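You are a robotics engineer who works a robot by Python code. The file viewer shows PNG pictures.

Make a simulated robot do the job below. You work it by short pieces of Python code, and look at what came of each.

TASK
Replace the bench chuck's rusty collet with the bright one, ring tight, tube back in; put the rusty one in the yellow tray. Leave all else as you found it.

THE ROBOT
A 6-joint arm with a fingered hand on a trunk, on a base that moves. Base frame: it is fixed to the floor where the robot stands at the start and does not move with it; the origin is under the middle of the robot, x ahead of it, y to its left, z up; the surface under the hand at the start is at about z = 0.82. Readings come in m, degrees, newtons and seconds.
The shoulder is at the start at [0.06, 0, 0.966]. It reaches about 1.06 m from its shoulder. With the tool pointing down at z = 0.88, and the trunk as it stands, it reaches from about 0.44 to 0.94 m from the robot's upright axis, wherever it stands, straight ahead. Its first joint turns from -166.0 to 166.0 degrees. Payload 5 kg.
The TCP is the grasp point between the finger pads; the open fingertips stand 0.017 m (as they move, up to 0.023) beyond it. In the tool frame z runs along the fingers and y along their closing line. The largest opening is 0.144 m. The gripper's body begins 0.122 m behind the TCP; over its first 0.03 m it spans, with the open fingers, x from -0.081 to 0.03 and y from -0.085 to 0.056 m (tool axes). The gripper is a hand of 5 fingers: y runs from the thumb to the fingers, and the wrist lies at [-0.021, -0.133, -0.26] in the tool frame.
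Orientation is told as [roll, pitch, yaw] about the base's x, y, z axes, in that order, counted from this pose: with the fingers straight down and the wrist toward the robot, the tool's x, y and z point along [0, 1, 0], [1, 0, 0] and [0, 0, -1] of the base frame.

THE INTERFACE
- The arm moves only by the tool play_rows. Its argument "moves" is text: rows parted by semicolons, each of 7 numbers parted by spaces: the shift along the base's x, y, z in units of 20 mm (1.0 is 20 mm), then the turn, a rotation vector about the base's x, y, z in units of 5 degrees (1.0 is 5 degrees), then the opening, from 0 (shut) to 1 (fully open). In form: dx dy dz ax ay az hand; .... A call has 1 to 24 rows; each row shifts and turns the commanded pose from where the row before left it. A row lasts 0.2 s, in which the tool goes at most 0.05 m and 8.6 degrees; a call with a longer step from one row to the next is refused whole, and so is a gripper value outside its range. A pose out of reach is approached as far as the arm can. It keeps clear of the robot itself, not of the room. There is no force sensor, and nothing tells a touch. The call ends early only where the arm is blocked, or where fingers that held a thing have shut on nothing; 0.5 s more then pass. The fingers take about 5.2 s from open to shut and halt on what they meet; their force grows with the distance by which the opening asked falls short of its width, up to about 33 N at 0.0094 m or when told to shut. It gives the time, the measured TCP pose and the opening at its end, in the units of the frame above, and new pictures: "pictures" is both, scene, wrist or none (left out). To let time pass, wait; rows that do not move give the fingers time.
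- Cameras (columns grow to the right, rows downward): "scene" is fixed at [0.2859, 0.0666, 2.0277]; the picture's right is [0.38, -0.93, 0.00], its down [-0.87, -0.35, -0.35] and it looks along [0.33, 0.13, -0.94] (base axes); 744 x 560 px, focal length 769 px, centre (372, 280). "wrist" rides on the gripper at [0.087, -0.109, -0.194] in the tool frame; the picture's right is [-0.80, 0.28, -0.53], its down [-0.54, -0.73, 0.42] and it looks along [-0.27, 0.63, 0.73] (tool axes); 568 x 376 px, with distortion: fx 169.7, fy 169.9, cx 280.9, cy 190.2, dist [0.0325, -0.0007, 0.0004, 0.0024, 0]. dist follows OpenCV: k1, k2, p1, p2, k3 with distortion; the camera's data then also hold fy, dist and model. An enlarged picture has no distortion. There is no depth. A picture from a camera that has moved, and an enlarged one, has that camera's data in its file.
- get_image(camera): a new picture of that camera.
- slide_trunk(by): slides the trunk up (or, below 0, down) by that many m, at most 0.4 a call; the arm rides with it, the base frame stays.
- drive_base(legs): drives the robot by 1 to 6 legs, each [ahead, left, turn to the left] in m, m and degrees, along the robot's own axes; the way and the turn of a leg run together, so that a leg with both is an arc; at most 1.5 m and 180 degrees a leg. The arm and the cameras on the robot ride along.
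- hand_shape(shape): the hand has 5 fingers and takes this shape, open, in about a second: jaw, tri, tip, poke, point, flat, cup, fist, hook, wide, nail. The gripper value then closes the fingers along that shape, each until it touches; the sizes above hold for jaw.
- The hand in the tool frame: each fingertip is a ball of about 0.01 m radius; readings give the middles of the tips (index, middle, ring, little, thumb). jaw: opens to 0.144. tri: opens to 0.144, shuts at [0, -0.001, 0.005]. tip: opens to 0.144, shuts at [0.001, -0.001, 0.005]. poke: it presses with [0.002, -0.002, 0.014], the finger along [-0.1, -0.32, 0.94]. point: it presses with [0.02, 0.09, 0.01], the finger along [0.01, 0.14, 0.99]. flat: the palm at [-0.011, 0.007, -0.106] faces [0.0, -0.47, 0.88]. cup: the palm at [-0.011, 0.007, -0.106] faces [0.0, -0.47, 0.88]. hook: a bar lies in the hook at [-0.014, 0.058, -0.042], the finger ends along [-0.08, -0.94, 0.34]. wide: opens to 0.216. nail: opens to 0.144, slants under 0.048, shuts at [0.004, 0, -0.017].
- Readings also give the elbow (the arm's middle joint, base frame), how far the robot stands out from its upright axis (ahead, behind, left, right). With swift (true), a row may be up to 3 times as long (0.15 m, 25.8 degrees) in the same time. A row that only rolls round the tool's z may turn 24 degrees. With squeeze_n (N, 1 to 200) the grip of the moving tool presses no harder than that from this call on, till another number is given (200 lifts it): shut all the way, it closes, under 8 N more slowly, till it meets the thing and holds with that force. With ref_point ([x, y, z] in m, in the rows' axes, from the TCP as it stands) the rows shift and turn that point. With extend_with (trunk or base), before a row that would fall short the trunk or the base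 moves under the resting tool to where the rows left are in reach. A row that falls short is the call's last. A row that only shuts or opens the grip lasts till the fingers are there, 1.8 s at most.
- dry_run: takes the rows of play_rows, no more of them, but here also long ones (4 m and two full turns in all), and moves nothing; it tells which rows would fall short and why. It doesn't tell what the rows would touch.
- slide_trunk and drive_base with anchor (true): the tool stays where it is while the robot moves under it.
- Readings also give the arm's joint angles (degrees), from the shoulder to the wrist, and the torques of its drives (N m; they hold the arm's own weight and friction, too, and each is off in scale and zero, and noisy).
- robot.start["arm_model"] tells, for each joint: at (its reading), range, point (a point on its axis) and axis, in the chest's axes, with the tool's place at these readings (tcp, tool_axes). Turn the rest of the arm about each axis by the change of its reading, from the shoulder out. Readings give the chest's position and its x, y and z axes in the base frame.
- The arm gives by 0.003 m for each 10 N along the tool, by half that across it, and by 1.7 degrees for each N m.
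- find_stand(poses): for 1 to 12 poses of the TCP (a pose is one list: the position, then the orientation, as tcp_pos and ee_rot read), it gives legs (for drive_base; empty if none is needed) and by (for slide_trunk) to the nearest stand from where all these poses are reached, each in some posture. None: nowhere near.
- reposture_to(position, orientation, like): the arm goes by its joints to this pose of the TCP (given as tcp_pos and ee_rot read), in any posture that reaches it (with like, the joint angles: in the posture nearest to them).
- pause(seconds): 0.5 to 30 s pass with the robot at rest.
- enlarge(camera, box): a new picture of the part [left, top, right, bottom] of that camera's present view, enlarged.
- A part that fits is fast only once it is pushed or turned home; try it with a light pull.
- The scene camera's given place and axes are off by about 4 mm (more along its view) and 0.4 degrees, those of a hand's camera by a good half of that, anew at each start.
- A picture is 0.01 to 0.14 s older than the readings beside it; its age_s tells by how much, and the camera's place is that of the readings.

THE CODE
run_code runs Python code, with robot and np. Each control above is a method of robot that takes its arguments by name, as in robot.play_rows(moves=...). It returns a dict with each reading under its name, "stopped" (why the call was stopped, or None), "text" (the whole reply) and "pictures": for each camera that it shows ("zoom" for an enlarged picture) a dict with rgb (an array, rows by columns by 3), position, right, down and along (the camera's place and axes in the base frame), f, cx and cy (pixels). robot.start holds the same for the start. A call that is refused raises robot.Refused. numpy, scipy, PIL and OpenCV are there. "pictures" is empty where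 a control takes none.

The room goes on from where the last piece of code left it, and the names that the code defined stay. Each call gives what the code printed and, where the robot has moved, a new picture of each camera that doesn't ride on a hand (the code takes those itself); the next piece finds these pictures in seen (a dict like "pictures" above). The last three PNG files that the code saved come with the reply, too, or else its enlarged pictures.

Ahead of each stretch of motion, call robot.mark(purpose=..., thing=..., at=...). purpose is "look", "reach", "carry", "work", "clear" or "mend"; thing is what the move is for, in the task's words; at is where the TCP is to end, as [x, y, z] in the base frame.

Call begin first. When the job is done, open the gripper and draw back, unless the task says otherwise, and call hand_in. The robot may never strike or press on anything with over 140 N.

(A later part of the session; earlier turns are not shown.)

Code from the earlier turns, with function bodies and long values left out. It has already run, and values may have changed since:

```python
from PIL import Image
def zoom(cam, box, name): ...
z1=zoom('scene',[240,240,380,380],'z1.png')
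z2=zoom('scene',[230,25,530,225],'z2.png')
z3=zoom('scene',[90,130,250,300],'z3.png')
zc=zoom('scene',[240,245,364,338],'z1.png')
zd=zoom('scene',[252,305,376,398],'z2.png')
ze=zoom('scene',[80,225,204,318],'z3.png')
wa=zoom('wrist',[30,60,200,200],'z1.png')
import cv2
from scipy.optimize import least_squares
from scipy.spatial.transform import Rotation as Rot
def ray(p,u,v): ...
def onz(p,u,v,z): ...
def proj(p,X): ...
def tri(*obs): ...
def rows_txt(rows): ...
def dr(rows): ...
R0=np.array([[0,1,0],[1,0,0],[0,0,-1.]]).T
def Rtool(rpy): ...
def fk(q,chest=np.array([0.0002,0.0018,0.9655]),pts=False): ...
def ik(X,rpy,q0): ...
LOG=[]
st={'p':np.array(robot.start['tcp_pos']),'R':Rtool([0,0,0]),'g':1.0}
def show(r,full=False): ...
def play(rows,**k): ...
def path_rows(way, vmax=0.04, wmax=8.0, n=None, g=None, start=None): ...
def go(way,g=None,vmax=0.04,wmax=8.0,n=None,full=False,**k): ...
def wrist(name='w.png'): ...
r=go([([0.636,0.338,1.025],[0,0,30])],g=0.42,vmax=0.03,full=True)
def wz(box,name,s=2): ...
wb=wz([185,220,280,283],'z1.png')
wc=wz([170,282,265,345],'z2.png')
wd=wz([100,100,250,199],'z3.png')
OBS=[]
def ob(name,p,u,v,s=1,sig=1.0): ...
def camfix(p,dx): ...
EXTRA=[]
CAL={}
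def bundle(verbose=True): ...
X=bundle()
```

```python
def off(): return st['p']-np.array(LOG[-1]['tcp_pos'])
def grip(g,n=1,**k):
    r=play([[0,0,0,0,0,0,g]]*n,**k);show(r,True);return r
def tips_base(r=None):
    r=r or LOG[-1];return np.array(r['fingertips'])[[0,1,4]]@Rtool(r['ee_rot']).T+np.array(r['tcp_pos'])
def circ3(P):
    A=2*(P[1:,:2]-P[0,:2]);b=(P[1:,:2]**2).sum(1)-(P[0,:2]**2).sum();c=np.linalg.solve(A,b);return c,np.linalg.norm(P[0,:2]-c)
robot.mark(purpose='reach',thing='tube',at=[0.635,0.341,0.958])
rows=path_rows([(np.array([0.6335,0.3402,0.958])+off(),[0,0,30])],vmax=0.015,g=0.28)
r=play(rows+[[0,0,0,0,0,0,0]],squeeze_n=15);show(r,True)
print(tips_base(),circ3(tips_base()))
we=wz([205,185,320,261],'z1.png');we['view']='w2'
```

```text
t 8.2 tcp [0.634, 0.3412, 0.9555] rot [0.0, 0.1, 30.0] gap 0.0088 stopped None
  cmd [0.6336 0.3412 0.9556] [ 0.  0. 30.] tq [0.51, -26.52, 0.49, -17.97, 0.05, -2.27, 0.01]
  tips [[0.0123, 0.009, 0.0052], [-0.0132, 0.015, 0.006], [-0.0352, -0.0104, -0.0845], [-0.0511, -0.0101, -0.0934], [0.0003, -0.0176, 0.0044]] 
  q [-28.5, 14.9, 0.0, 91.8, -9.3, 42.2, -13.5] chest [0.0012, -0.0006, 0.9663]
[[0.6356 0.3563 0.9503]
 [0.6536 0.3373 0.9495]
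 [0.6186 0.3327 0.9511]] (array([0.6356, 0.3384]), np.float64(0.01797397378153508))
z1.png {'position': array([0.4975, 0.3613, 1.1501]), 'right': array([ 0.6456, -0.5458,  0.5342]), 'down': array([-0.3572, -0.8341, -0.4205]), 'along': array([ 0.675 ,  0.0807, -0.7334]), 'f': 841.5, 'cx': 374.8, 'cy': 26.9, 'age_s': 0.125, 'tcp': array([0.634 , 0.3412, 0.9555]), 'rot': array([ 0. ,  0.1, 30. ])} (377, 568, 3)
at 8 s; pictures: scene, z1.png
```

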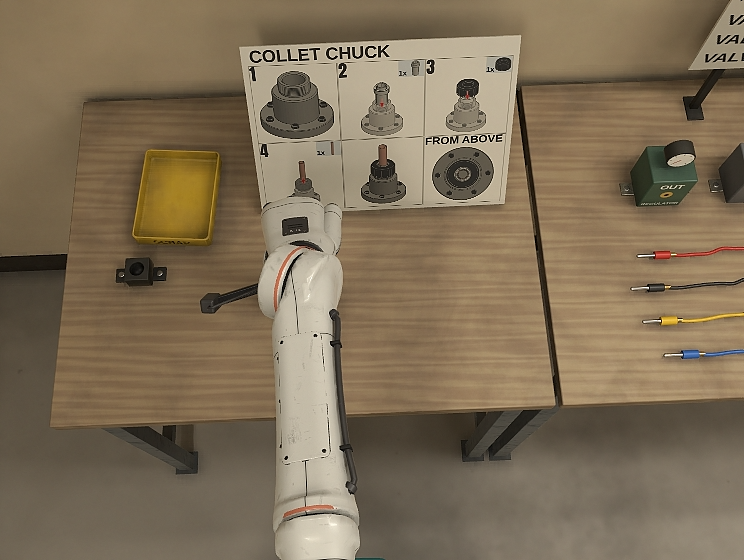

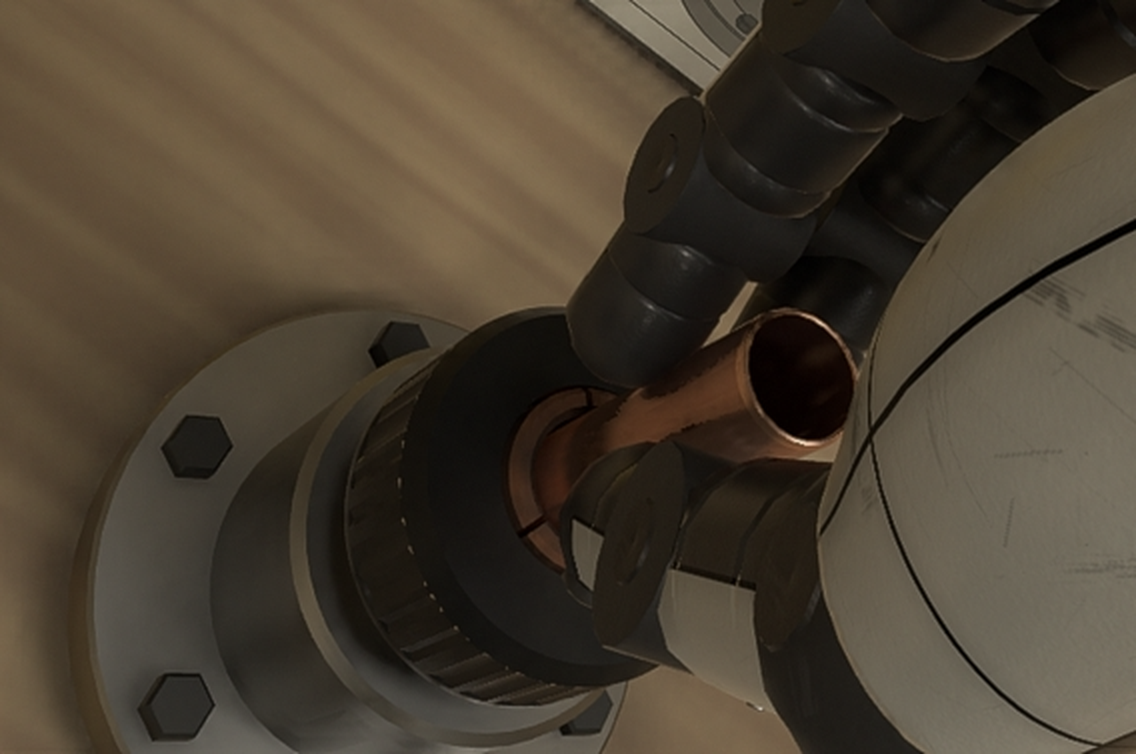

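```python
for n,a in dict(tube=(802,377),L=(200,443),LL=(182,704),rs1=(520,537)).items(): ob(n,we,*a,s=2)
G_tube1=LOG[-1]
robot.mark(purpose='carry',thing='tube',at=[0.634,0.341,1.035])
r=go([(st['p']+[0,0,0.02],[0,0,30],0.005),(st['p']+[0,0,0.08],[0,0,30],0.012)],full=True)
wf=wz([195,190,320,273],'z1.png');wf['view']='w3'
```

```text
t 10.8 tcp [0.632, 0.3417, 1.0345] rot [0.0, 0.1, 30.0] gap 0.0095 stopped None
  cmd [0.6336 0.3412 1.0356] [ 0.  0. 30.] tq [0.63, -26.08, 0.11, -18.3, 0.06, -2.33, 0.05]
  tips [[0.0123, 0.009, 0.0052], [-0.0129, 0.0146, 0.0052], [-0.0362, -0.0063, -0.0936], [-0.0519, -0.0085, -0.1002], [-0.0003, -0.0168, 0.0033]] 
  q [-28.6, 13.4, 0.0, 82.8, -13.3, 54.8, -16.5] chest [0.0012, -0.0006, 0.9663]
z1.png {'position': array([0.4978, 0.3625, 1.2285]), 'right': array([ 0.645 , -0.5472,  0.5334]), 'down': array([-0.358 , -0.8331, -0.4216]), 'along': array([ 0.6751,  0.0811, -0.7333]), 'f': 774.9, 'cx': 390.2, 'cy': 1.3, 'age_s': 0.113, 'tcp': array([0.632 , 0.3417, 1.0345]), 'rot': array([ 0. ,  0.1, 30. ])} (377, 568, 3)
at 11 s; pictures: scene, z1.png
```

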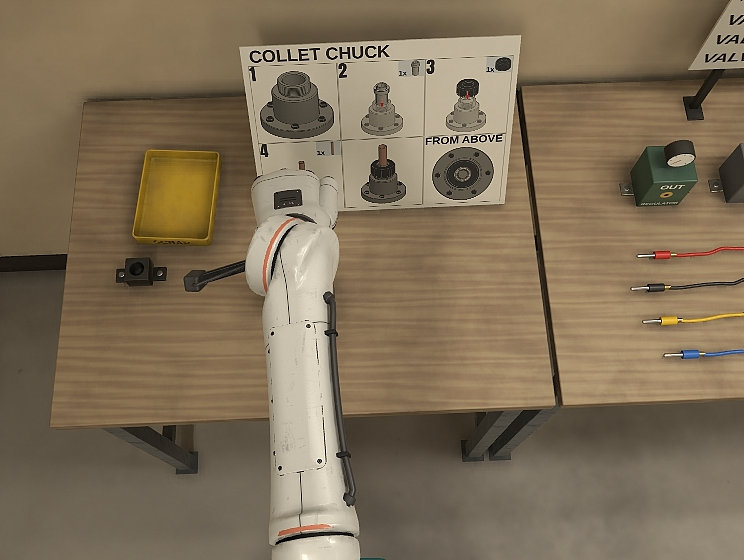

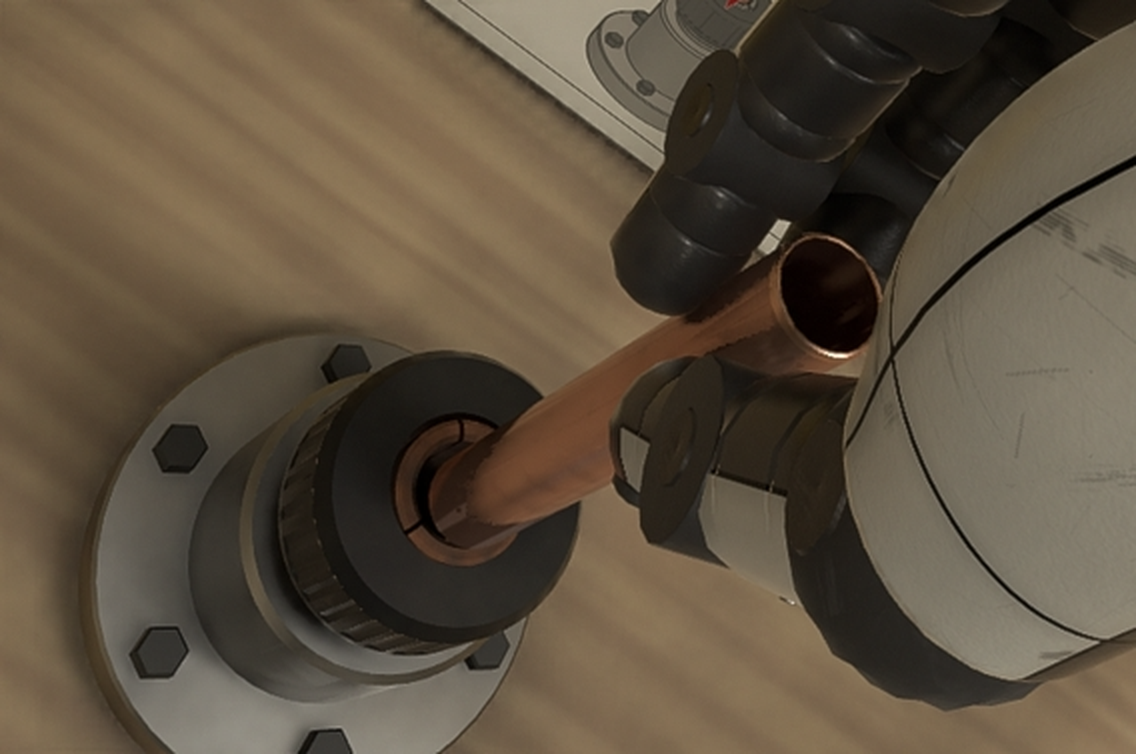

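```python
wg=wz([215,218,285,264],'z1.png');wg['view']='w3'
def fixw(p):
    return camfix(p,CAL['w']+CAL['V'].get(p.get('view'),np.zeros(6)))
def fixs(p): return camfix(p,CAL['s'])
def circle(c,r,n=90,ax=None):
    t=np.linspace(0,2*np.pi,n,endpoint=False);P=np.c_[r*np.cos(t),r*np.sin(t),0*t]
    if ax is not None:
        ax=np.array(ax)/np.linalg.norm(ax);P=Rot.align_vectors([ax],[[0,0,1]])[0].apply(P)
    return P+np.array(c)
def overlay(p,circs,name='o.png',s=2,gamma=0.65):
    im=(255*(p['rgb']/255.)**gamma).astype(np.uint8)
    im=cv2.resize(im,None,fx=s,fy=s,interpolation=cv2.INTER_CUBIC)
    q=fixs(p) if p.get('view')=='s' else fixw(p)
    cols=[(0,255,0),(0,255,255),(255,255,0),(255,0,255),(80,160,255),(255,60,60)]
    for i,c in enumerate(circs):
        for u,v in proj(q,circle(*c)):
            cv2.circle(im,(int(round((u+.5)*s-.5)),int(round((v+.5)*s-.5))),1,cols[i%6],-1)
    Image.fromarray(im).save(name)
for n,a in dict(L=(182,445),LL=(162,650),rs1=(405,533),rs3=(461,419)).items(): ob(n,wf,*a,s=2)
ob('rs3',we,588,390,s=2);ob('rs3',wb,716,168,s=2)
X=bundle()
ax=(X['L']+X['R'])/2
overlay(wg,[([ax[0],ax[1],X['rs1'][2]],0.0148),([ax[0],ax[1],X['rs1'][2]],0.0095)],'z1.png')
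```

```text
z1.png {'position': array([0.4978, 0.3625, 1.2285]), 'right': array([ 0.645 , -0.5472,  0.5334]), 'down': array([-0.358 , -0.8331, -0.4216]), 'along': array([ 0.6751,  0.0811, -0.7333]), 'f': 1381.0, 'cx': 534.5, 'cy': -222.0, 'age_s': 0.113, 'tcp': array([0.632 , 0.3417, 1.0345]), 'rot': array([ 0. ,  0.1, 30. ])} (377, 568, 3)
chi2 29.062128549504504 dof 62
scene [-0.0013  0.0003 -0.0017 -0.0012 -0.0039 -0.0001] 
wrist [ 0.      0.0003  0.0002 -0.0014  0.0001 -0.0008] [0.0016 0.0015 0.0027 0.0023 0.0023 0.0019]
L [0.6154 0.3815 0.8403] [0.0026 0.0016 0.0036]
LL [0.5895 0.3448 0.8403] [0.0025 0.0015 0.0036]
LR [0.6081 0.3038 0.8403] [0.0026 0.0016 0.0036]
R [0.6528 0.2995 0.8403] [0.0028 0.0017 0.0036]
b1 [0.5768 0.6333 0.8481] [0.0026 0.0027 0.0045]
b2 [0.5933 0.5977 0.8481] [0.0026 0.0026 0.0045]
b3 [0.5579 0.5814 0.8481] [0.0024 0.0024 0.0045]
b4 [0.5417 0.6163 0.8481] [0.0024 0.0026 0.0045]
bbl [0.7434 0.4634 0.8278] [0.0037 0.0023 0.0054]
bore [0.5674 0.6078 0.8481] [0.0025 0.0026 0.0045]
cs1 [0.5306 0.269  0.8824] [0.0023 0.0015 0.0035]
cs2 [0.5641 0.2661 0.8822] [0.0024 0.0015 0.0035]
cs3 [0.5501 0.2972 0.8803] [0.0024 0.0015 0.0036]
ctop [0.5484 0.2776 0.8892] [0.0023 0.0015 0.0035]
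rs1 [0.6188 0.3402 0.9193] [0.0026 0.0016 0.0033]
rs2 [0.6416 0.3274 0.9197] [0.0027 0.0017 0.0036]
rs3 [0.6415 0.3524 0.9194] [0.003  0.0016 0.0044]
scr [0.5813 0.5792 0.8246] [0.0028 0.0035 0.007 ]
tube [0.6341 0.34   0.9756] [0.0026 0.0016 0.0031]
at 11 s; pictures: z1.png
```

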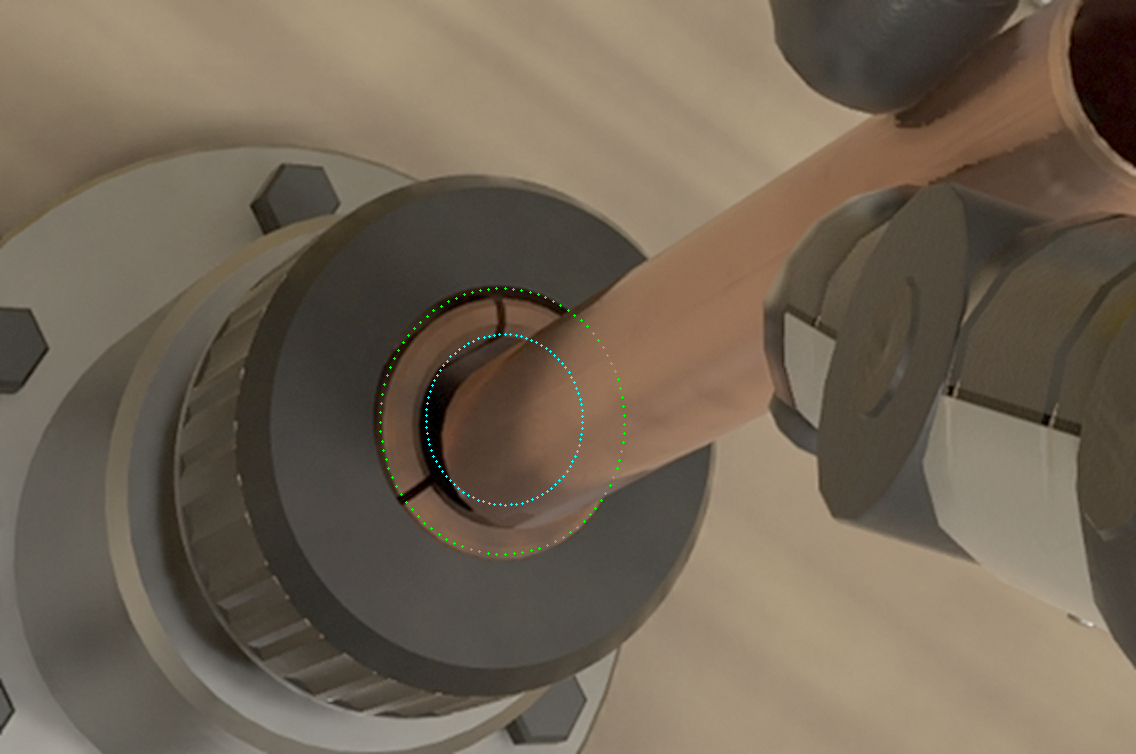

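```python
robot.mark(purpose='carry',thing='tube',at=[0.566,0.610,0.94])
way=[(st['p']+[0,0,0.022],[0,0,30],0.015),([0.62,0.40,1.06],[0,0,30]),([0.575,0.575,1.01],[0,0,30]),([0.566,0.610,0.98],[0,0,30],0.02)]
rows=path_rows(way,vmax=0.03);dr(rows)
r=play(rows);show(r,True)
wh=wz([195,190,320,273],'z1.png');wh['view']='w4'
wi=wz([212,218,275,260],'z2.png');wi['view']='w4'
overlay(wi,[],'z2.png',gamma=0.55)
```

```text
every row is in reach
fingertips at the last pose, as now bent (base frame): [[0.568, 0.625, 0.975], [0.585, 0.606, 0.975], [0.579, 0.576, 1.073], [0.585, 0.561, 1.08], [0.551, 0.601, 0.976]]
t 13.9 tcp [0.5656, 0.6108, 0.9815] rot [-0.1, 0.2, 30.0] gap 0.0089 stopped None
  cmd [0.566 0.61  0.98 ] [ 0.  0. 30.] tq [0.76, -35.07, 0.71, -18.29, -0.76, -2.46, 0.08]
  tips [[0.0122, 0.0077, 0.005], [-0.0129, 0.0146, 0.0052], [-0.0362, -0.0063, -0.0936], [-0.0519, -0.0085, -0.1002], [-0.0016, -0.0174, 0.0035]] 
  q [-52.6, 37.8, 0.0, 54.6, -33.6, 63.3, 11.1] chest [0.0013, 0.0024, 0.9662]
z1.png {'position': array([0.4306, 0.6323, 1.1749]), 'right': array([ 0.6472, -0.5445,  0.5336]), 'down': array([-0.3572, -0.8349, -0.4187]), 'along': array([ 0.6735,  0.0804, -0.7348]), 'f': 774.9, 'cx': 390.2, 'cy': 1.3, 'age_s': 0.117, 'tcp': array([0.5656, 0.6108, 0.9815]), 'rot': array([-0.1,  0.2, 30. ])} (377, 568, 3)
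z2.png {'position': array([0.4306, 0.6323, 1.1749]), 'right': array([ 0.6472, -0.5445,  0.5336]), 'down': array([-0.3572, -0.8349, -0.4187]), 'along': array([ 0.6735,  0.0804, -0.7348]), 'f': 1531.5, 'cx': 620.6, 'cy': -249.2, 'age_s': 0.117, 'tcp': array([0.5656, 0.6108, 0.9815]), 'rot': array([-0.1,  0.2, 30. ])} (377, 568, 3)
at 14 s; pictures: scene, z1.png, z2.png
```

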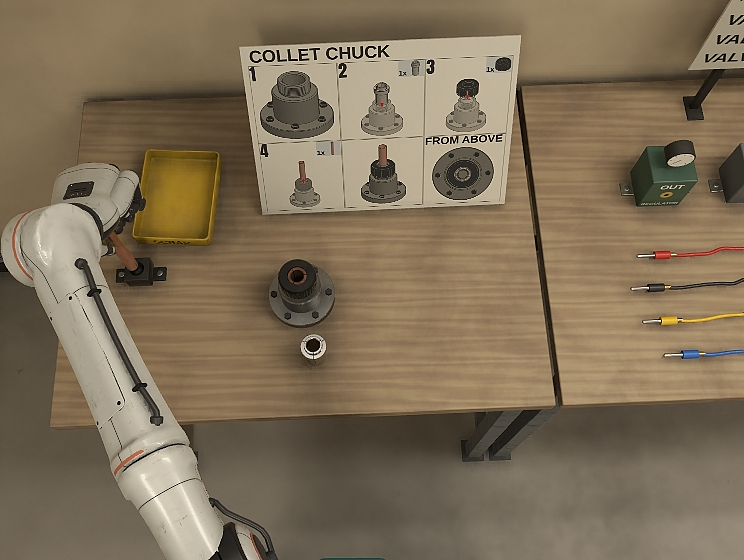

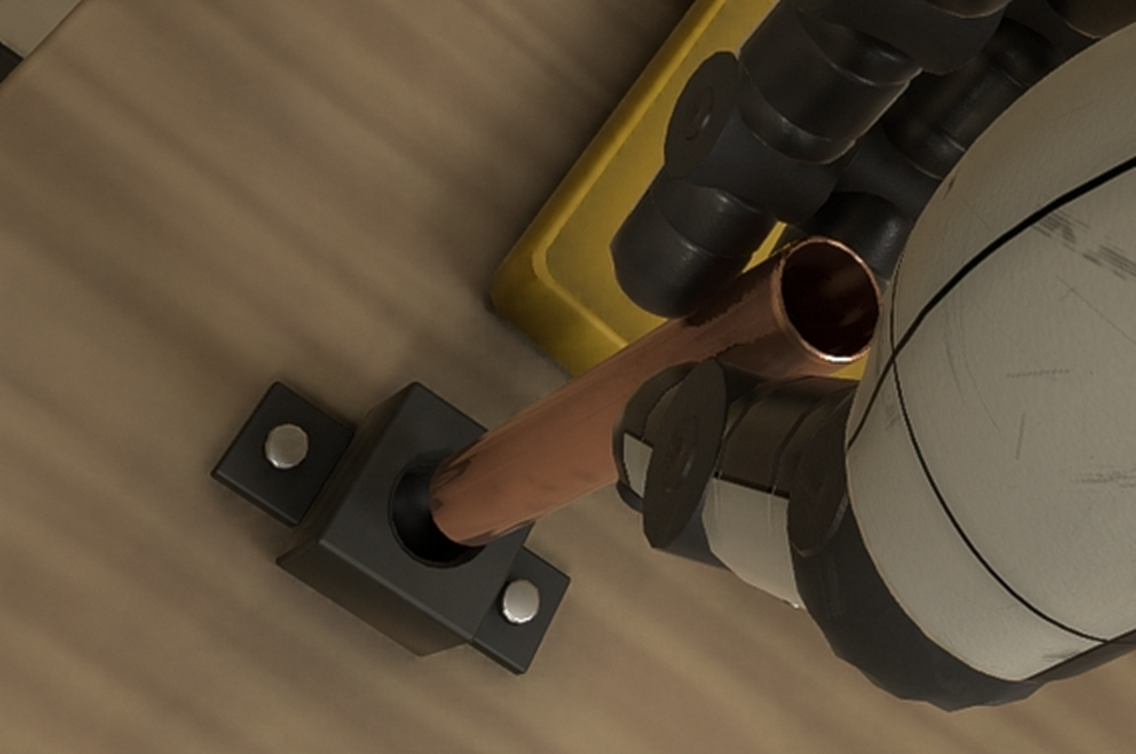

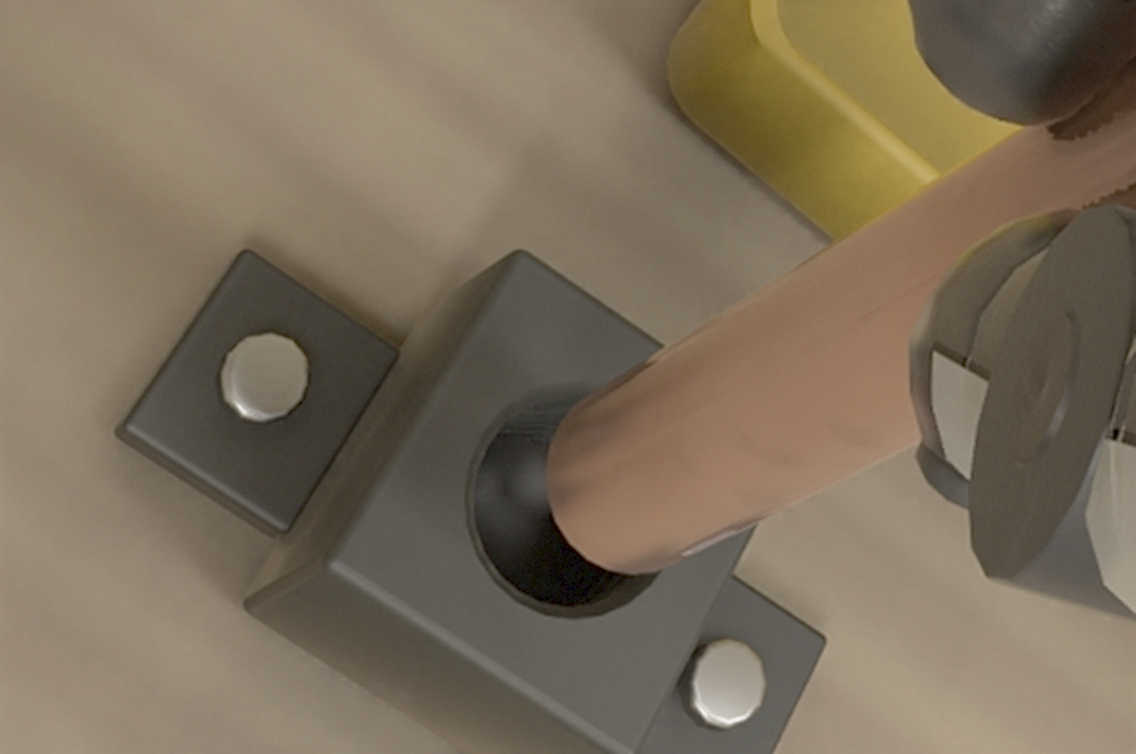

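```python
def sz(box,name,gamma=0.65):
    p=robot.enlarge(camera='scene',box=box)['pictures']['zoom'];p['view']='s';overlay(p,[],name,s=2,gamma=gamma);return p
sa=sz([70,205,194,298],'z1.png')
sb=sz([240,245,364,338],'z2.png')
print({k:v for k,v in sa.items() if k!='rgb'})
```

```text
{'position': array([0.2859, 0.0666, 2.0277]), 'right': array([ 0.377 , -0.9262,  0.    ]), 'down': array([-0.8661, -0.3526, -0.3543]), 'along': array([ 0.3281,  0.1336, -0.9351]), 'f': 4615.8, 'cx': 1812.0, 'cy': 451.0, 'age_s': 0.121, 'view': 's'}
at 14 s; pictures: z1.png, z2.png
```

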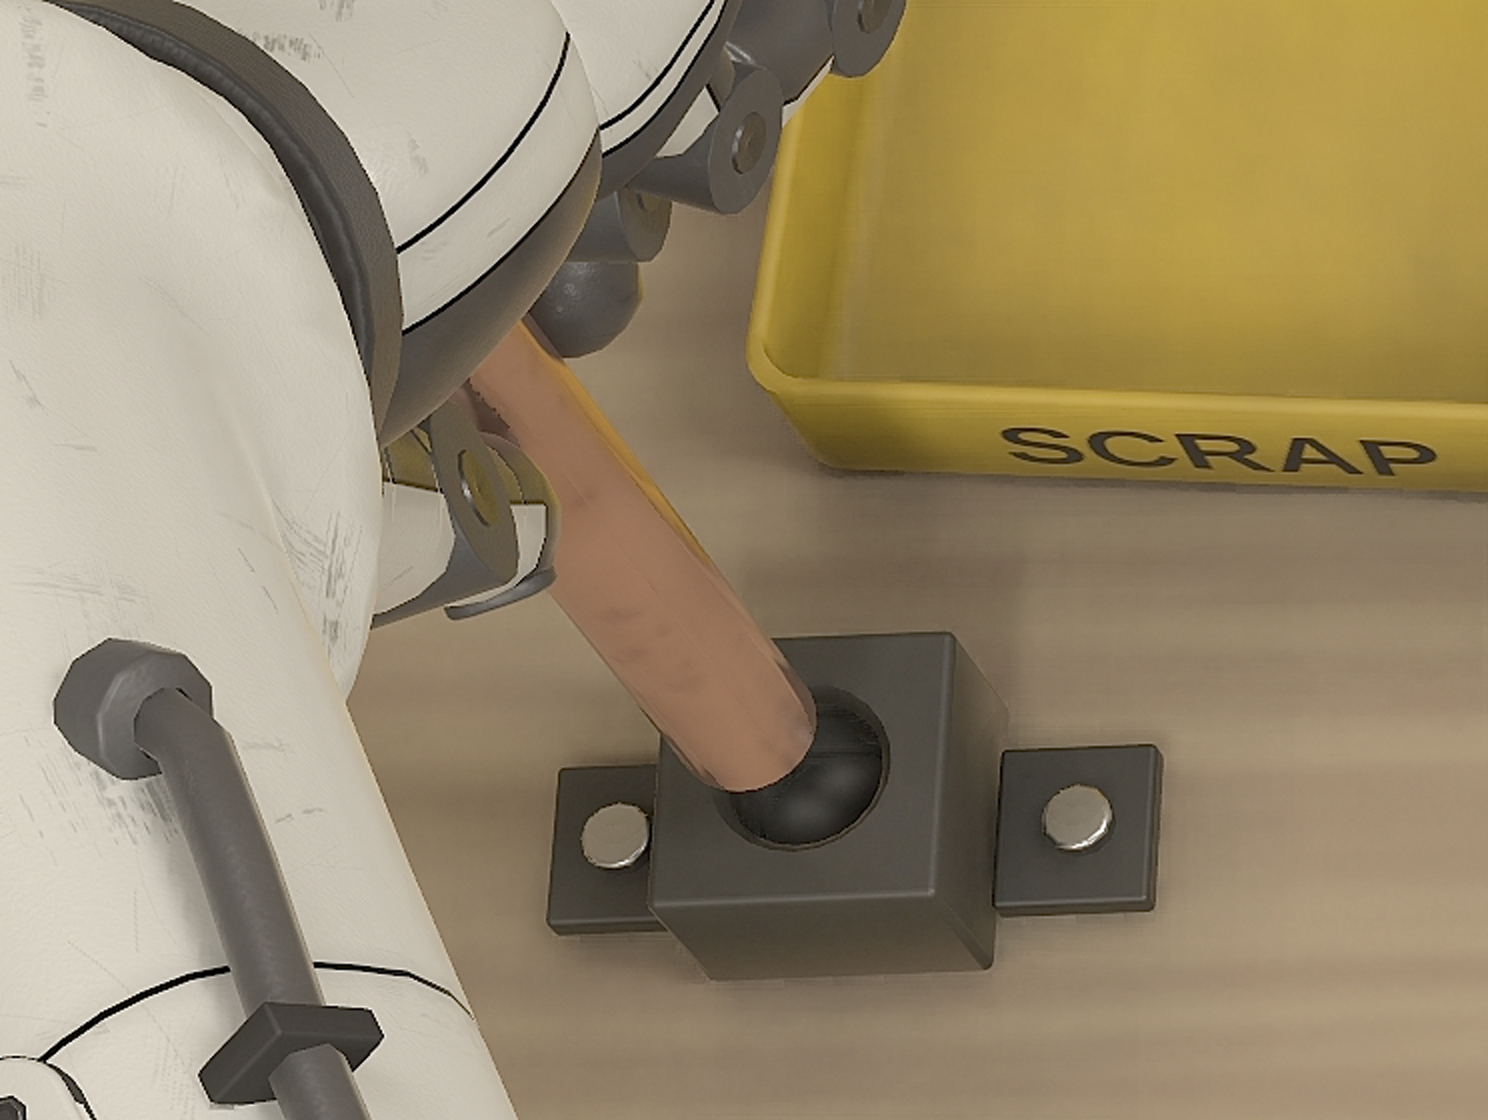

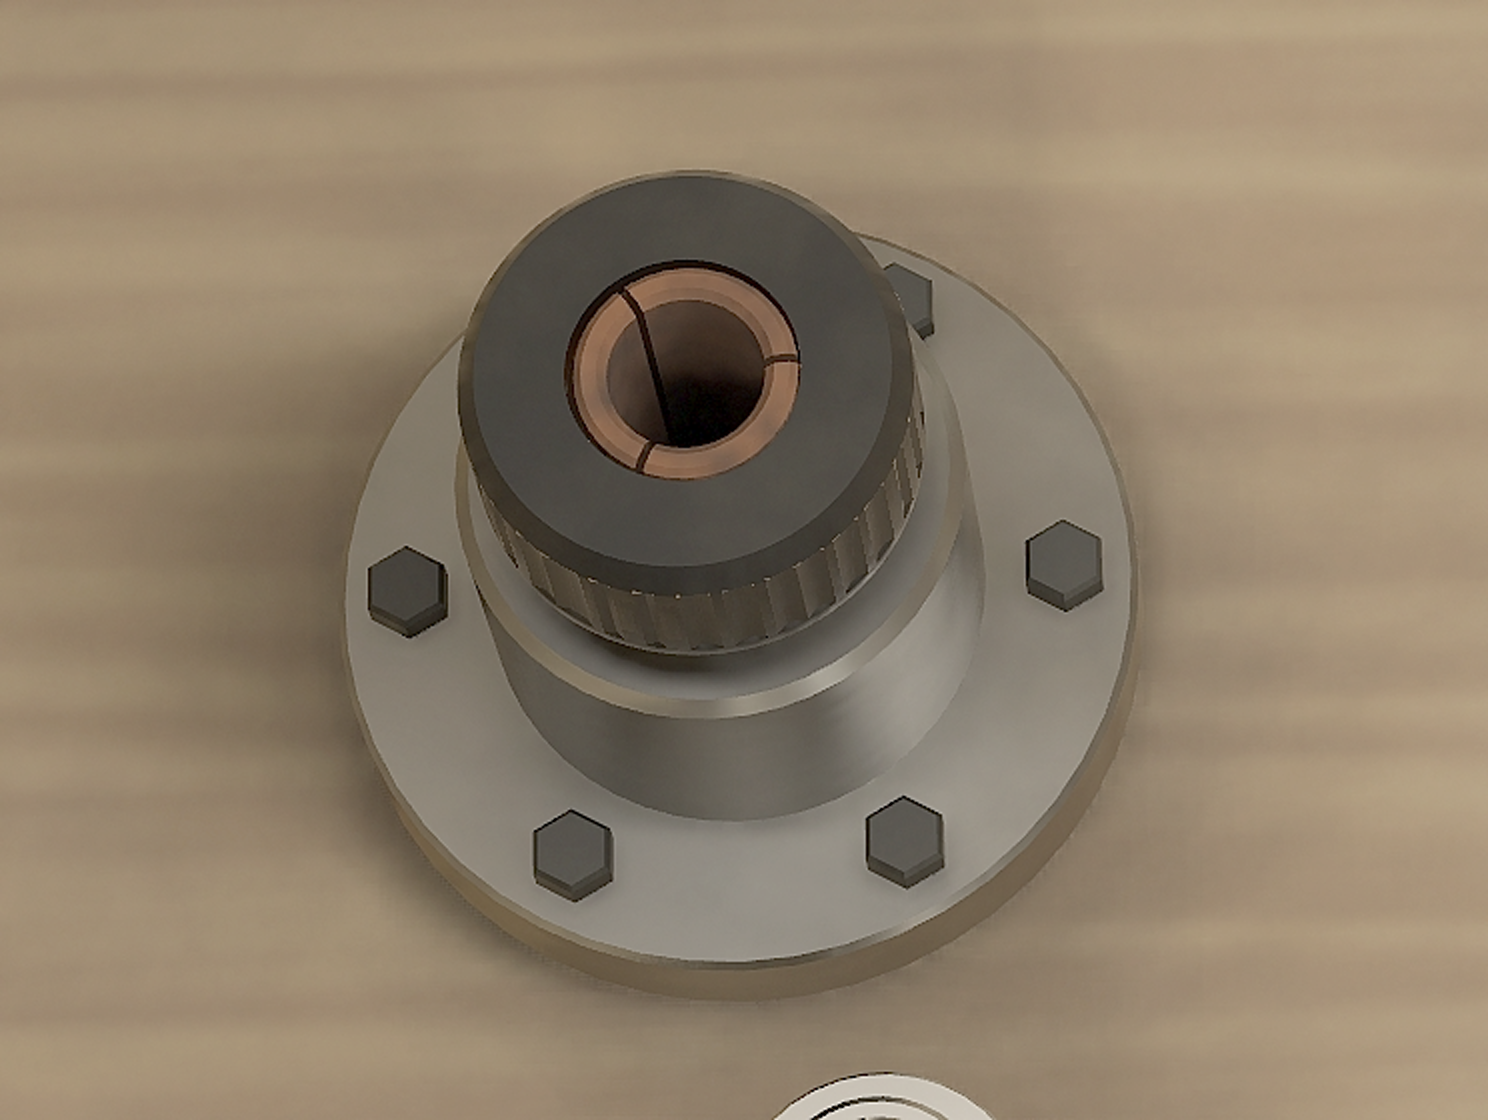

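```python
for n,a in dict(b1=(521,251),b4=(327,566),scr=(729,683),scl=(267,376)).items(): ob(n,wi,*a,s=2,sig=1.5)
ob('b3',wh,471,640,s=2);ob('scl',sa,615,833,s=2);ob('rs3',sb,622,289,s=2)
X=bundle()
def fitcirc(obs,c0,r0,z=None,r=None,s=2):
    Q=[(fixs(p) if p.get('view')=='s' else fixw(p),(np.array(pts,float)+.5)/s-.5) for p,pts in obs]
    def f(x):
        zz=x[2] if z is None else z;rr=x[3] if r is None else r
        return np.array([np.linalg.norm(onz(q,u,v,zz)[:2]-x[:2])-rr for q,pts in Q for u,v in pts])
    so=least_squares(f,[*c0,r0],x_scale=1e-3);x=so.x
    if z is not None:x[2]=z
    if r is not None:x[3]=r
    return x,round(float(np.sqrt(np.mean(so.fun**2))),5)
te_s=[(817,715),(810,745),(795,772),(770,787),(740,792),(715,782)];te_w=[(575,408),(553,440),(547,480),(553,520),(580,555),(620,574),(660,571)]
print('tube end',fitcirc([(sa,te_s),(wi,te_w)],[0.567,0.607,0.87],0.009))
print('tube end',fitcirc([(sa,te_s),(wi,te_w)],[0.567,0.607,0.87],0.009,r=0.0093))
print('bore',fitcirc([(sa,[(889,752),(880,790),(850,830),(800,850),(750,840),(720,805),(850,692),(878,718)]),(wi,[(465,500),(475,455),(500,412),(475,555),(510,598),(570,618),(620,606),(655,578)])],[0.567,0.607,0.85],0.012))
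print('tube top in chuck',fitcirc([(wb,[(818,180),(835,131),(870,113),(915,128),(942,185),(925,235),(885,254),(838,232)])],[0.634,0.34,0.975],0.009,z=X['tube'][2]))
print('tube top now',fitcirc([(wh,[(775,290),(788,251),(820,235),(860,253),(882,305),(868,347),(838,362),(795,340)])],[0.567,0.607,0.975],0.009,z=X['tube'][2]+0.026))
print('ring hole',fitcirc([(sb,[(565,375),(598,292),(683,259),(768,292),(801,365),(765,448),(683,480),(600,450)])],[0.634,0.34,0.92],0.015,z=X['rs1'][2]+.0005))
print('collet bore',fitcirc([(sb,[(607,377),(685,299),(765,370),(685,448)])],[0.634,0.34,0.92],0.015,z=X['rs1'][2]-.0015))
print('ring outer',fitcirc([(sb,[(458,385),(690,170),(915,370),(690,598),(530,540),(850,532)])],[0.634,0.34,0.92],0.03,z=X['rs1'][2]-.003))
print(circ3(tips_base()))
```

```text
chi2 34.783356382910924 dof 73
scene [-0.0017  0.0002 -0.0017 -0.0017 -0.0034  0.0008] 
wrist [ 0.0001  0.0007 -0.0002 -0.0019  0.0001  0.    ] [0.0016 0.0014 0.0026 0.0022 0.0022 0.0015]
L [0.6149 0.3811 0.8409] [0.0025 0.0015 0.0034]
LL [0.589  0.3444 0.8409] [0.0024 0.0015 0.0034]
LR [0.6076 0.3035 0.8409] [0.0025 0.0015 0.0034]
R [0.6522 0.2992 0.8409] [0.0027 0.0016 0.0034]
b1 [0.5767 0.6328 0.8482] [0.0022 0.0016 0.0027]
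b2 [0.5932 0.5975 0.8481] [0.0022 0.0016 0.0027]
b3 [0.5578 0.5814 0.8481] [0.0021 0.0016 0.0027]
b4 [0.5417 0.6163 0.8481] [0.0021 0.0015 0.0027]
bbl [0.743  0.4628 0.8281] [0.0035 0.0022 0.0053]
bore [0.5673 0.6075 0.8481] [0.0021 0.0016 0.0027]
cs1 [0.5301 0.2688 0.8829] [0.0022 0.0014 0.0032]
cs2 [0.5636 0.2659 0.8827] [0.0023 0.0014 0.0033]
cs3 [0.5497 0.2969 0.8808] [0.0023 0.0014 0.0034]
ctop [0.5479 0.2774 0.8897] [0.0022 0.0014 0.0032]
rs1 [0.6183 0.3399 0.9198] [0.0024 0.0015 0.0031]
rs2 [0.6411 0.3271 0.9201] [0.0025 0.0016 0.0034]
rs3 [0.641  0.3519 0.9193] [0.0025 0.0015 0.0032]
scl [0.5538 0.6363 0.8272] [0.0021 0.0016 0.0029]
scr [0.5807 0.578  0.8265] [0.0022 0.0016 0.0027]
tube [0.6336 0.3396 0.976 ] [0.0024 0.0015 0.0029]
tube end (array([0.5646, 0.6068, 0.8697, 0.0093]), 0.00021)
tube end (array([0.5647, 0.6068, 0.8698, 0.0093]), 0.00021)
bore (array([0.5672, 0.6071, 0.849 , 0.0122]), 0.00017)
tube top in chuck (array([0.6331, 0.3396, 0.976 , 0.0091]), 9e-05)
tube top now (array([0.5655, 0.6107, 1.002 , 0.009 ]), 0.00017)
ring hole (array([0.6332, 0.3396, 0.9203, 0.0152]), 0.00015)
collet bore (array([0.6335, 0.3395, 0.9183, 0.0102]), 5e-05)
ring outer (array([0.6329, 0.3391, 0.9168, 0.0295]), 0.00021)
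(array([0.5673, 0.6078]), np.float64(0.017443129667334228))
at 14 s; pictures: none, as the robot has not moved
```

```python
CAMT=np.array([0.087,-0.109,-0.194])
def camM(p):
    M=np.array([p['right'],p['down'],p['along']]).T;U,_,Vt=np.linalg.svd(M);return U@Vt
Rs=[Rtool(p.get('rot',[-0.1,0,0])).T@camM(p) for p in (wa,wb,we,wf,wh)]
RCT=Rot.from_matrix(Rs).mean().as_matrix()
def tcp_from_cam(p):
    R=camM(p)@RCT.T;return np.array(p['position'])-R@CAMT,Rot.from_matrix(R@R0.T).as_euler('xyz',degrees=True)
for p in (wa,wb,we,wf,wh): print(tcp_from_cam(p),p.get('tcp'),p.get('rot'))
def rpy_of(R): return Rot.from_matrix(R@R0.T).as_euler('xyz',degrees=True)
def place_pose(pt_now,axis_now,pt_goal):
    # commanded pose that brings a held point to pt_goal with its axis upright
    a=np.array(axis_now)/np.linalg.norm(axis_now);v=np.cross(a,[0,0,1]);dR=Rot.from_rotvec(v).as_matrix()
    return np.array(pt_goal)+dR@(st['p']-np.array(pt_now)),rpy_of(dR@st['R'])
end=np.array([0.5646,0.6068,0.8697]);top=np.array([0.5655,0.6107,1.002])
pA,rA=place_pose(end,top-end,[0.5672,0.6072,0.856]);pB=pA+[0,0,0.8225-0.856]
print(pA,rA,pB)
robot.mark(purpose='carry',thing='tube',at=list(pB))
r=go([(pA,rA,0.007),(pB,rA,0.006)],full=True,squeeze_n=8)
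wj=wz([195,190,320,273],'z1.png');wj['view']='w5'
```

```text
(array([0.54  , 0.0062, 1.0542]), array([-0.0263, -0.0023, -0.0292])) None None
(array([0.6384, 0.3375, 1.0264]), array([ 0.0696,  0.0157, 30.0589])) [0.6359 0.337  1.0274] [ 0.   0.1 30. ]
(array([0.6352, 0.3399, 0.956 ]), array([-0.1022,  0.1311, 29.9907])) [0.634  0.3412 0.9555] [ 0.   0.1 30. ]
(array([0.6355, 0.3412, 1.0344]), array([-0.0321,  0.0906, 29.9337])) [0.632  0.3417 1.0345] [ 0.   0.1 30. ]
(array([0.5679, 0.6108, 0.9806]), array([-0.1088,  0.2649, 30.0456])) [0.5656 0.6108 0.9815] [-0.1  0.2 30. ]
[0.5678 0.6071 0.9664] [ 1.2674 -1.1814 29.9869] [0.5678 0.6071 0.9329]
t 16.0 tcp [0.5698, 0.6089, 0.9369] rot [1.3, -1.1, 30.1] gap 0.0094 stopped None
  cmd [0.5678 0.6071 0.9329] [ 1.27 -1.18 29.99] tq [0.91, -30.62, 0.67, -15.63, -1.01, -1.66, -0.07]
  tips [[0.0126, 0.0107, 0.0061], [-0.0122, 0.0131, 0.0039], [-0.0362, -0.0063, -0.0936], [-0.0519, -0.0085, -0.1002], [-0.0009, -0.018, 0.0042]] 
  q [-51.9, 36.1, 0.0, 64.1, -31.3, 51.9, 17.2] chest [0.001, 0.0021, 0.9662]
z1.png {'position': array([0.4312, 0.6219, 1.1303]), 'right': array([ 0.6413, -0.5617,  0.5226]), 'down': array([-0.3516, -0.8206, -0.4506]), 'along': array([ 0.682 ,  0.1052, -0.7238]), 'f': 774.9, 'cx': 390.2, 'cy': 1.3, 'age_s': 0.108, 'tcp': array([0.5698, 0.6089, 0.9369]), 'rot': array([ 1.3, -1.1, 30.1])} (377, 568, 3)
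at 16 s; pictures: scene, z1.png
```

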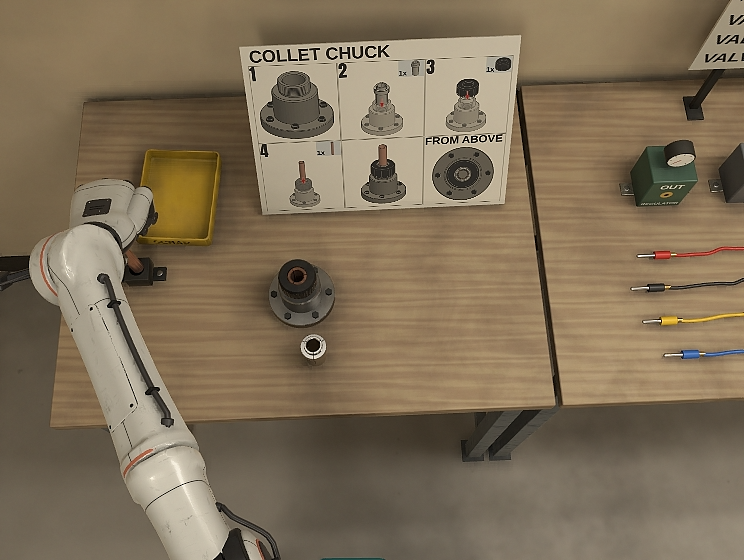

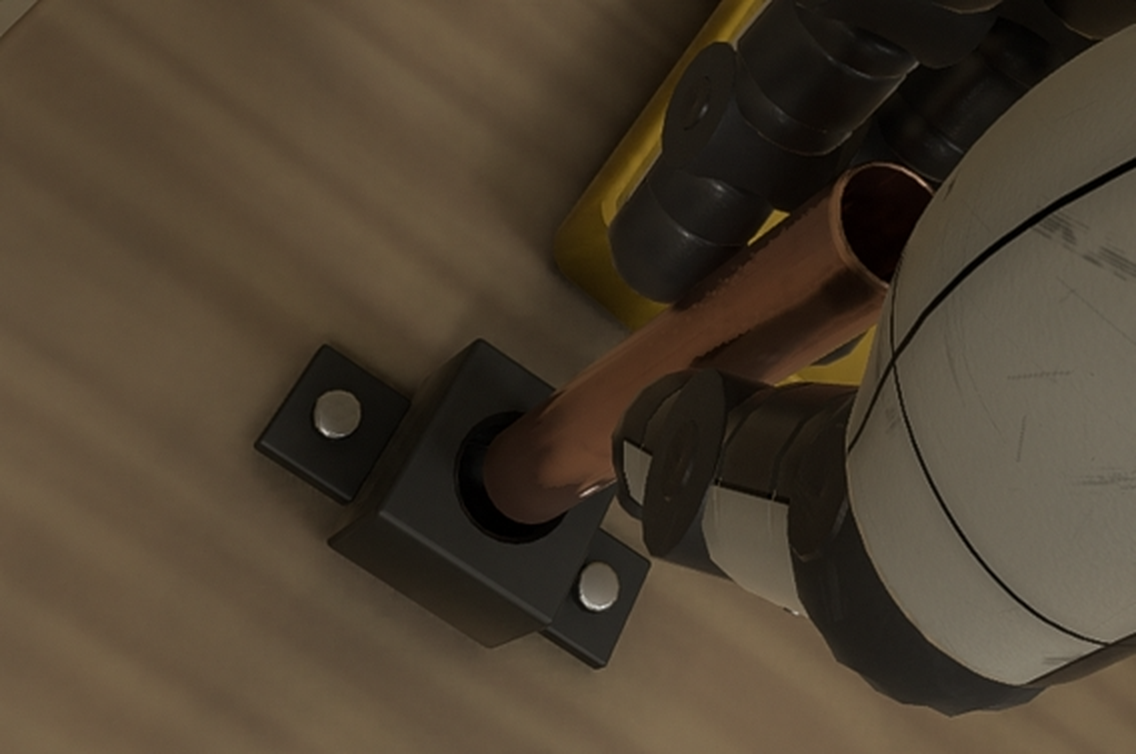

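```python
wk=wz([222,216,285,258],'z1.png');wk['view']='w5';overlay(wk,[],'z1.png',gamma=0.45)
sc=sz([90,222,183,292],'z2.png',gamma=0.5)
```

```text
z1.png {'position': array([0.4312, 0.6219, 1.1303]), 'right': array([ 0.6413, -0.5617,  0.5226]), 'down': array([-0.3516, -0.8206, -0.4506]), 'along': array([ 0.682 ,  0.1052, -0.7238]), 'f': 1532.6, 'cx': 530.8, 'cy': -231.7, 'age_s': 0.108, 'tcp': array([0.5698, 0.6089, 0.9369]), 'rot': array([ 1.3, -1.1, 30.1])} (377, 568, 3)
at 16 s; pictures: z1.png, z2.png
```

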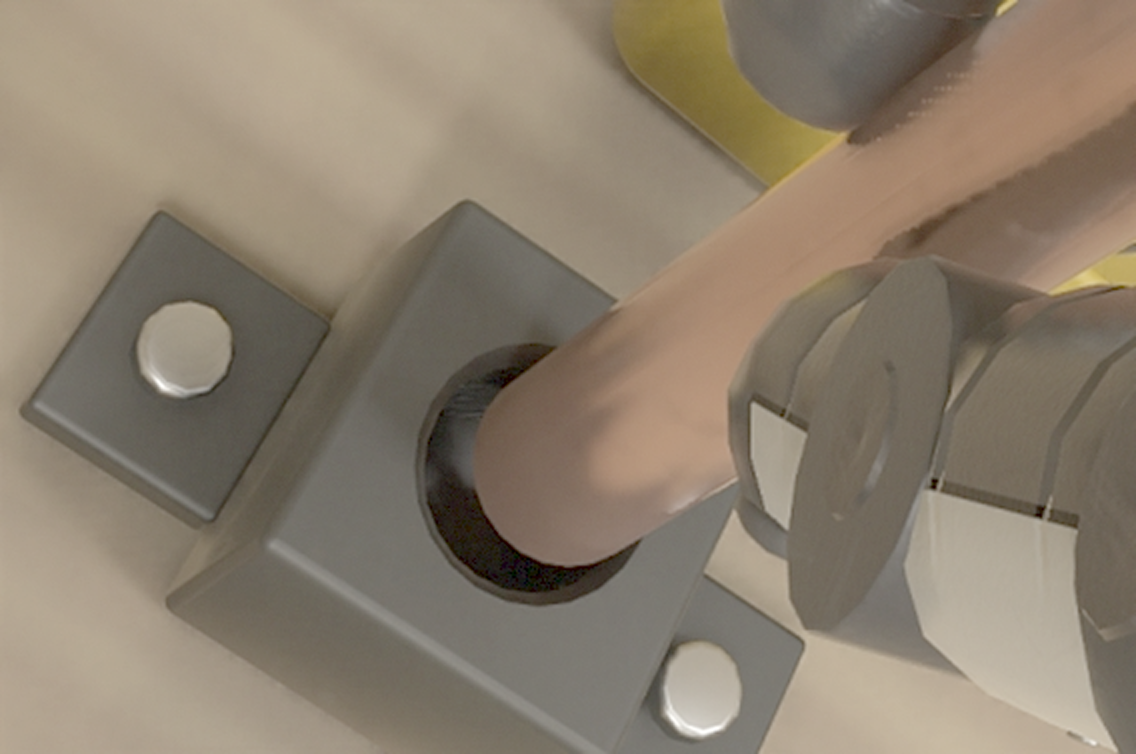

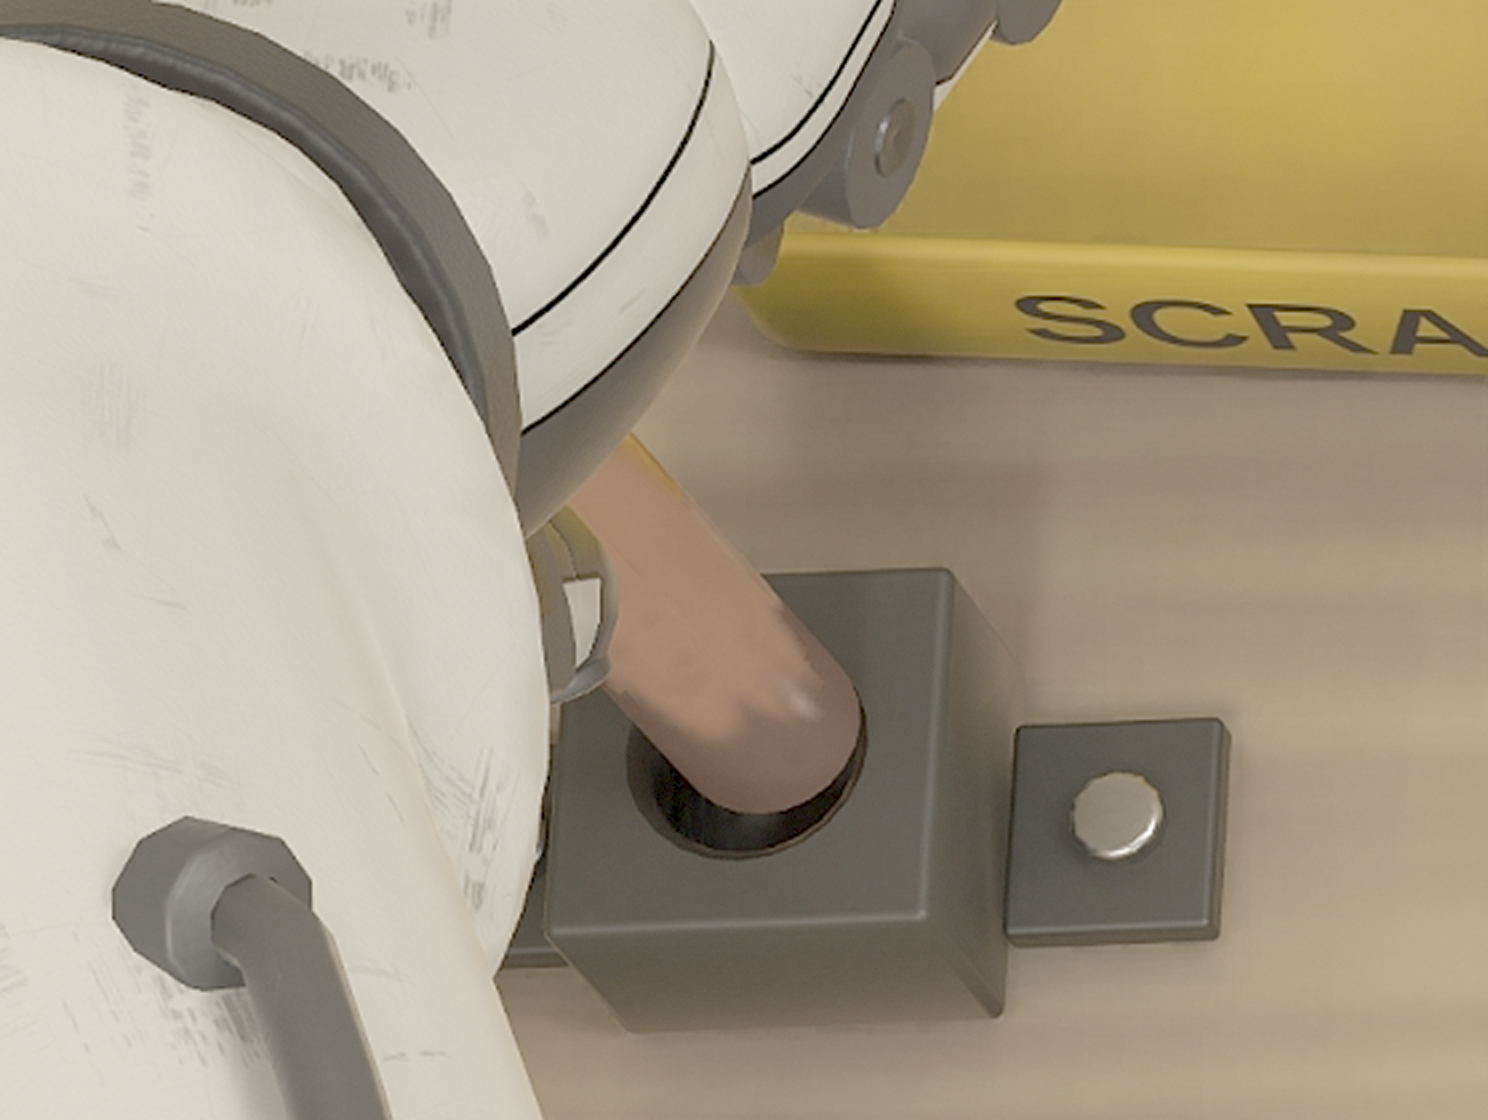

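```python
for n,a in dict(b1=(468,201),b4=(268,547),scr=(702,689),scl=(186,348)).items(): ob(n,wk,*a,s=2,sig=1.5)
ob('b3',wj,549,622,s=2)
X=bundle(False);print(CAL['w'],CAL['V'])
te_s=[(860,720),(850,755),(825,786),(790,807),(755,814),(720,806)];te_w=[(490,403),(476,440),(475,480),(490,523),(525,556),(570,567),(610,558)]
e=fitcirc([(sc,te_s),(wk,te_w)],[0.567,0.607,0.85],0.009);print('tube end',e)
print('bore',fitcirc([(wk,[(417,465),(430,405),(465,362),(525,342),(430,535),(470,585),(535,605),(595,590),(630,557)])],[0.567,0.607,0.85],0.012,z=0.849))
print('bore in',fitcirc([(wk,[(427,470),(438,420),(468,380),(515,363),(440,535),(475,578),(530,594),(580,582)])],[0.567,0.607,0.85],0.012,z=0.848))
print('tube top now',fitcirc([(wj,[(832,215),(843,178),(880,161),(915,172),(933,188),(845,258),(870,283),(888,289)])],[0.567,0.607,0.975],0.009,z=e[0][2]+0.132))
print(circ3(tips_base()),tcp_from_cam(wk))
```

```text
[ 0.      0.0009 -0.0003 -0.0023  0.0006  0.0003] {'w0': array([-0.0001, -0.    ,  0.    , -0.0001,  0.0001,  0.0001]), 'w1': array([ 0.0002,  0.0003, -0.0001, -0.0006,  0.0003, -0.0002]), 'w2': array([ 0.0001, -0.0003,  0.0003,  0.0008,  0.0003,  0.0003]), 'w3': array([-0.0001,  0.    , -0.0001, -0.0003, -0.0004, -0.0001]), 'w4': array([ 0.0002,  0.0001, -0.    , -0.0003,  0.0003, -0.0002]), 'w5': array([-0.0003, -0.0001, -0.0001,  0.0001, -0.0005,  0.0002])}
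tube end (array([0.5698, 0.6053, 0.8506, 0.0096]), 7e-05)
bore (array([0.5676, 0.6064, 0.849 , 0.0124]), 0.00013)
bore in (array([0.5674, 0.6062, 0.848 , 0.011 ]), 0.00014)
tube top now (array([0.5634, 0.6104, 0.9826, 0.0092]), 0.00029)
(array([0.5699, 0.608 ]), np.float64(0.017580710230019708)) (array([0.5708, 0.607 , 0.937 ]), array([ 1.2141, -1.2761, 30.0695]))
at 16 s; pictures: none, as the robot has not moved
```

```python
end=np.array([0.5698,0.6053,0.8506]);top=np.array([0.5640,0.6104,0.9826])
defl=np.array([0.001,0.0005,0.0035])
pA,rA=place_pose(end-defl,top-end,[0.5674,0.6066,0.8545]);print(pA,rA)
robot.mark(purpose='mend',thing='tube',at=list(pA))
r=go([(st['p']+[0,0,0.006],rpy_of(st['R']),0.005),(pA,rA,0.004)],wmax=2,full=True,squeeze_n=15)
wl=wz([222,200,310,258],'z1.png');wl['view']='w6';overlay(wl,[],'z1.png',gamma=0.45)
sd=sz([90,222,183,292],'z2.png',gamma=0.5)
```

```text
[0.5702 0.6056 0.9402] [ 4.4375 -0.1079 29.9513]
t 17.4 tcp [0.5698, 0.6052, 0.9396] rot [4.4, -0.1, 30.0] gap 0.01 stopped None
  cmd [0.5702 0.6056 0.9402] [ 4.44 -0.11 29.95] tq [0.28, -33.93, 0.27, -18.34, -0.65, -2.33, 0.01]
  tips [[0.0127, 0.0103, 0.0049], [-0.0127, 0.0129, 0.0044], [-0.0362, -0.0063, -0.0936], [-0.0528, -0.0081, -0.0999], [-0.0009, -0.018, 0.0042]] 
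  q [-50.4, 35.7, 0.0, 64.1, -26.1, 51.7, 14.2] chest [0.0014, 0.0023, 0.9662]
z1.png {'position': array([0.4412, 0.6127, 1.1398]), 'right': array([ 0.6631, -0.5807,  0.4723]), 'down': array([-0.3732, -0.8035, -0.4639]), 'along': array([ 0.6489,  0.1313, -0.7495]), 'f': 1097.9, 'cx': 380.3, 'cy': -61.2, 'age_s': 0.102, 'tcp': array([0.5698, 0.6052, 0.9396]), 'rot': array([ 4.4, -0.1, 30. ])} (377, 568, 3)
at 17 s; pictures: scene, z1.png, z2.png
```

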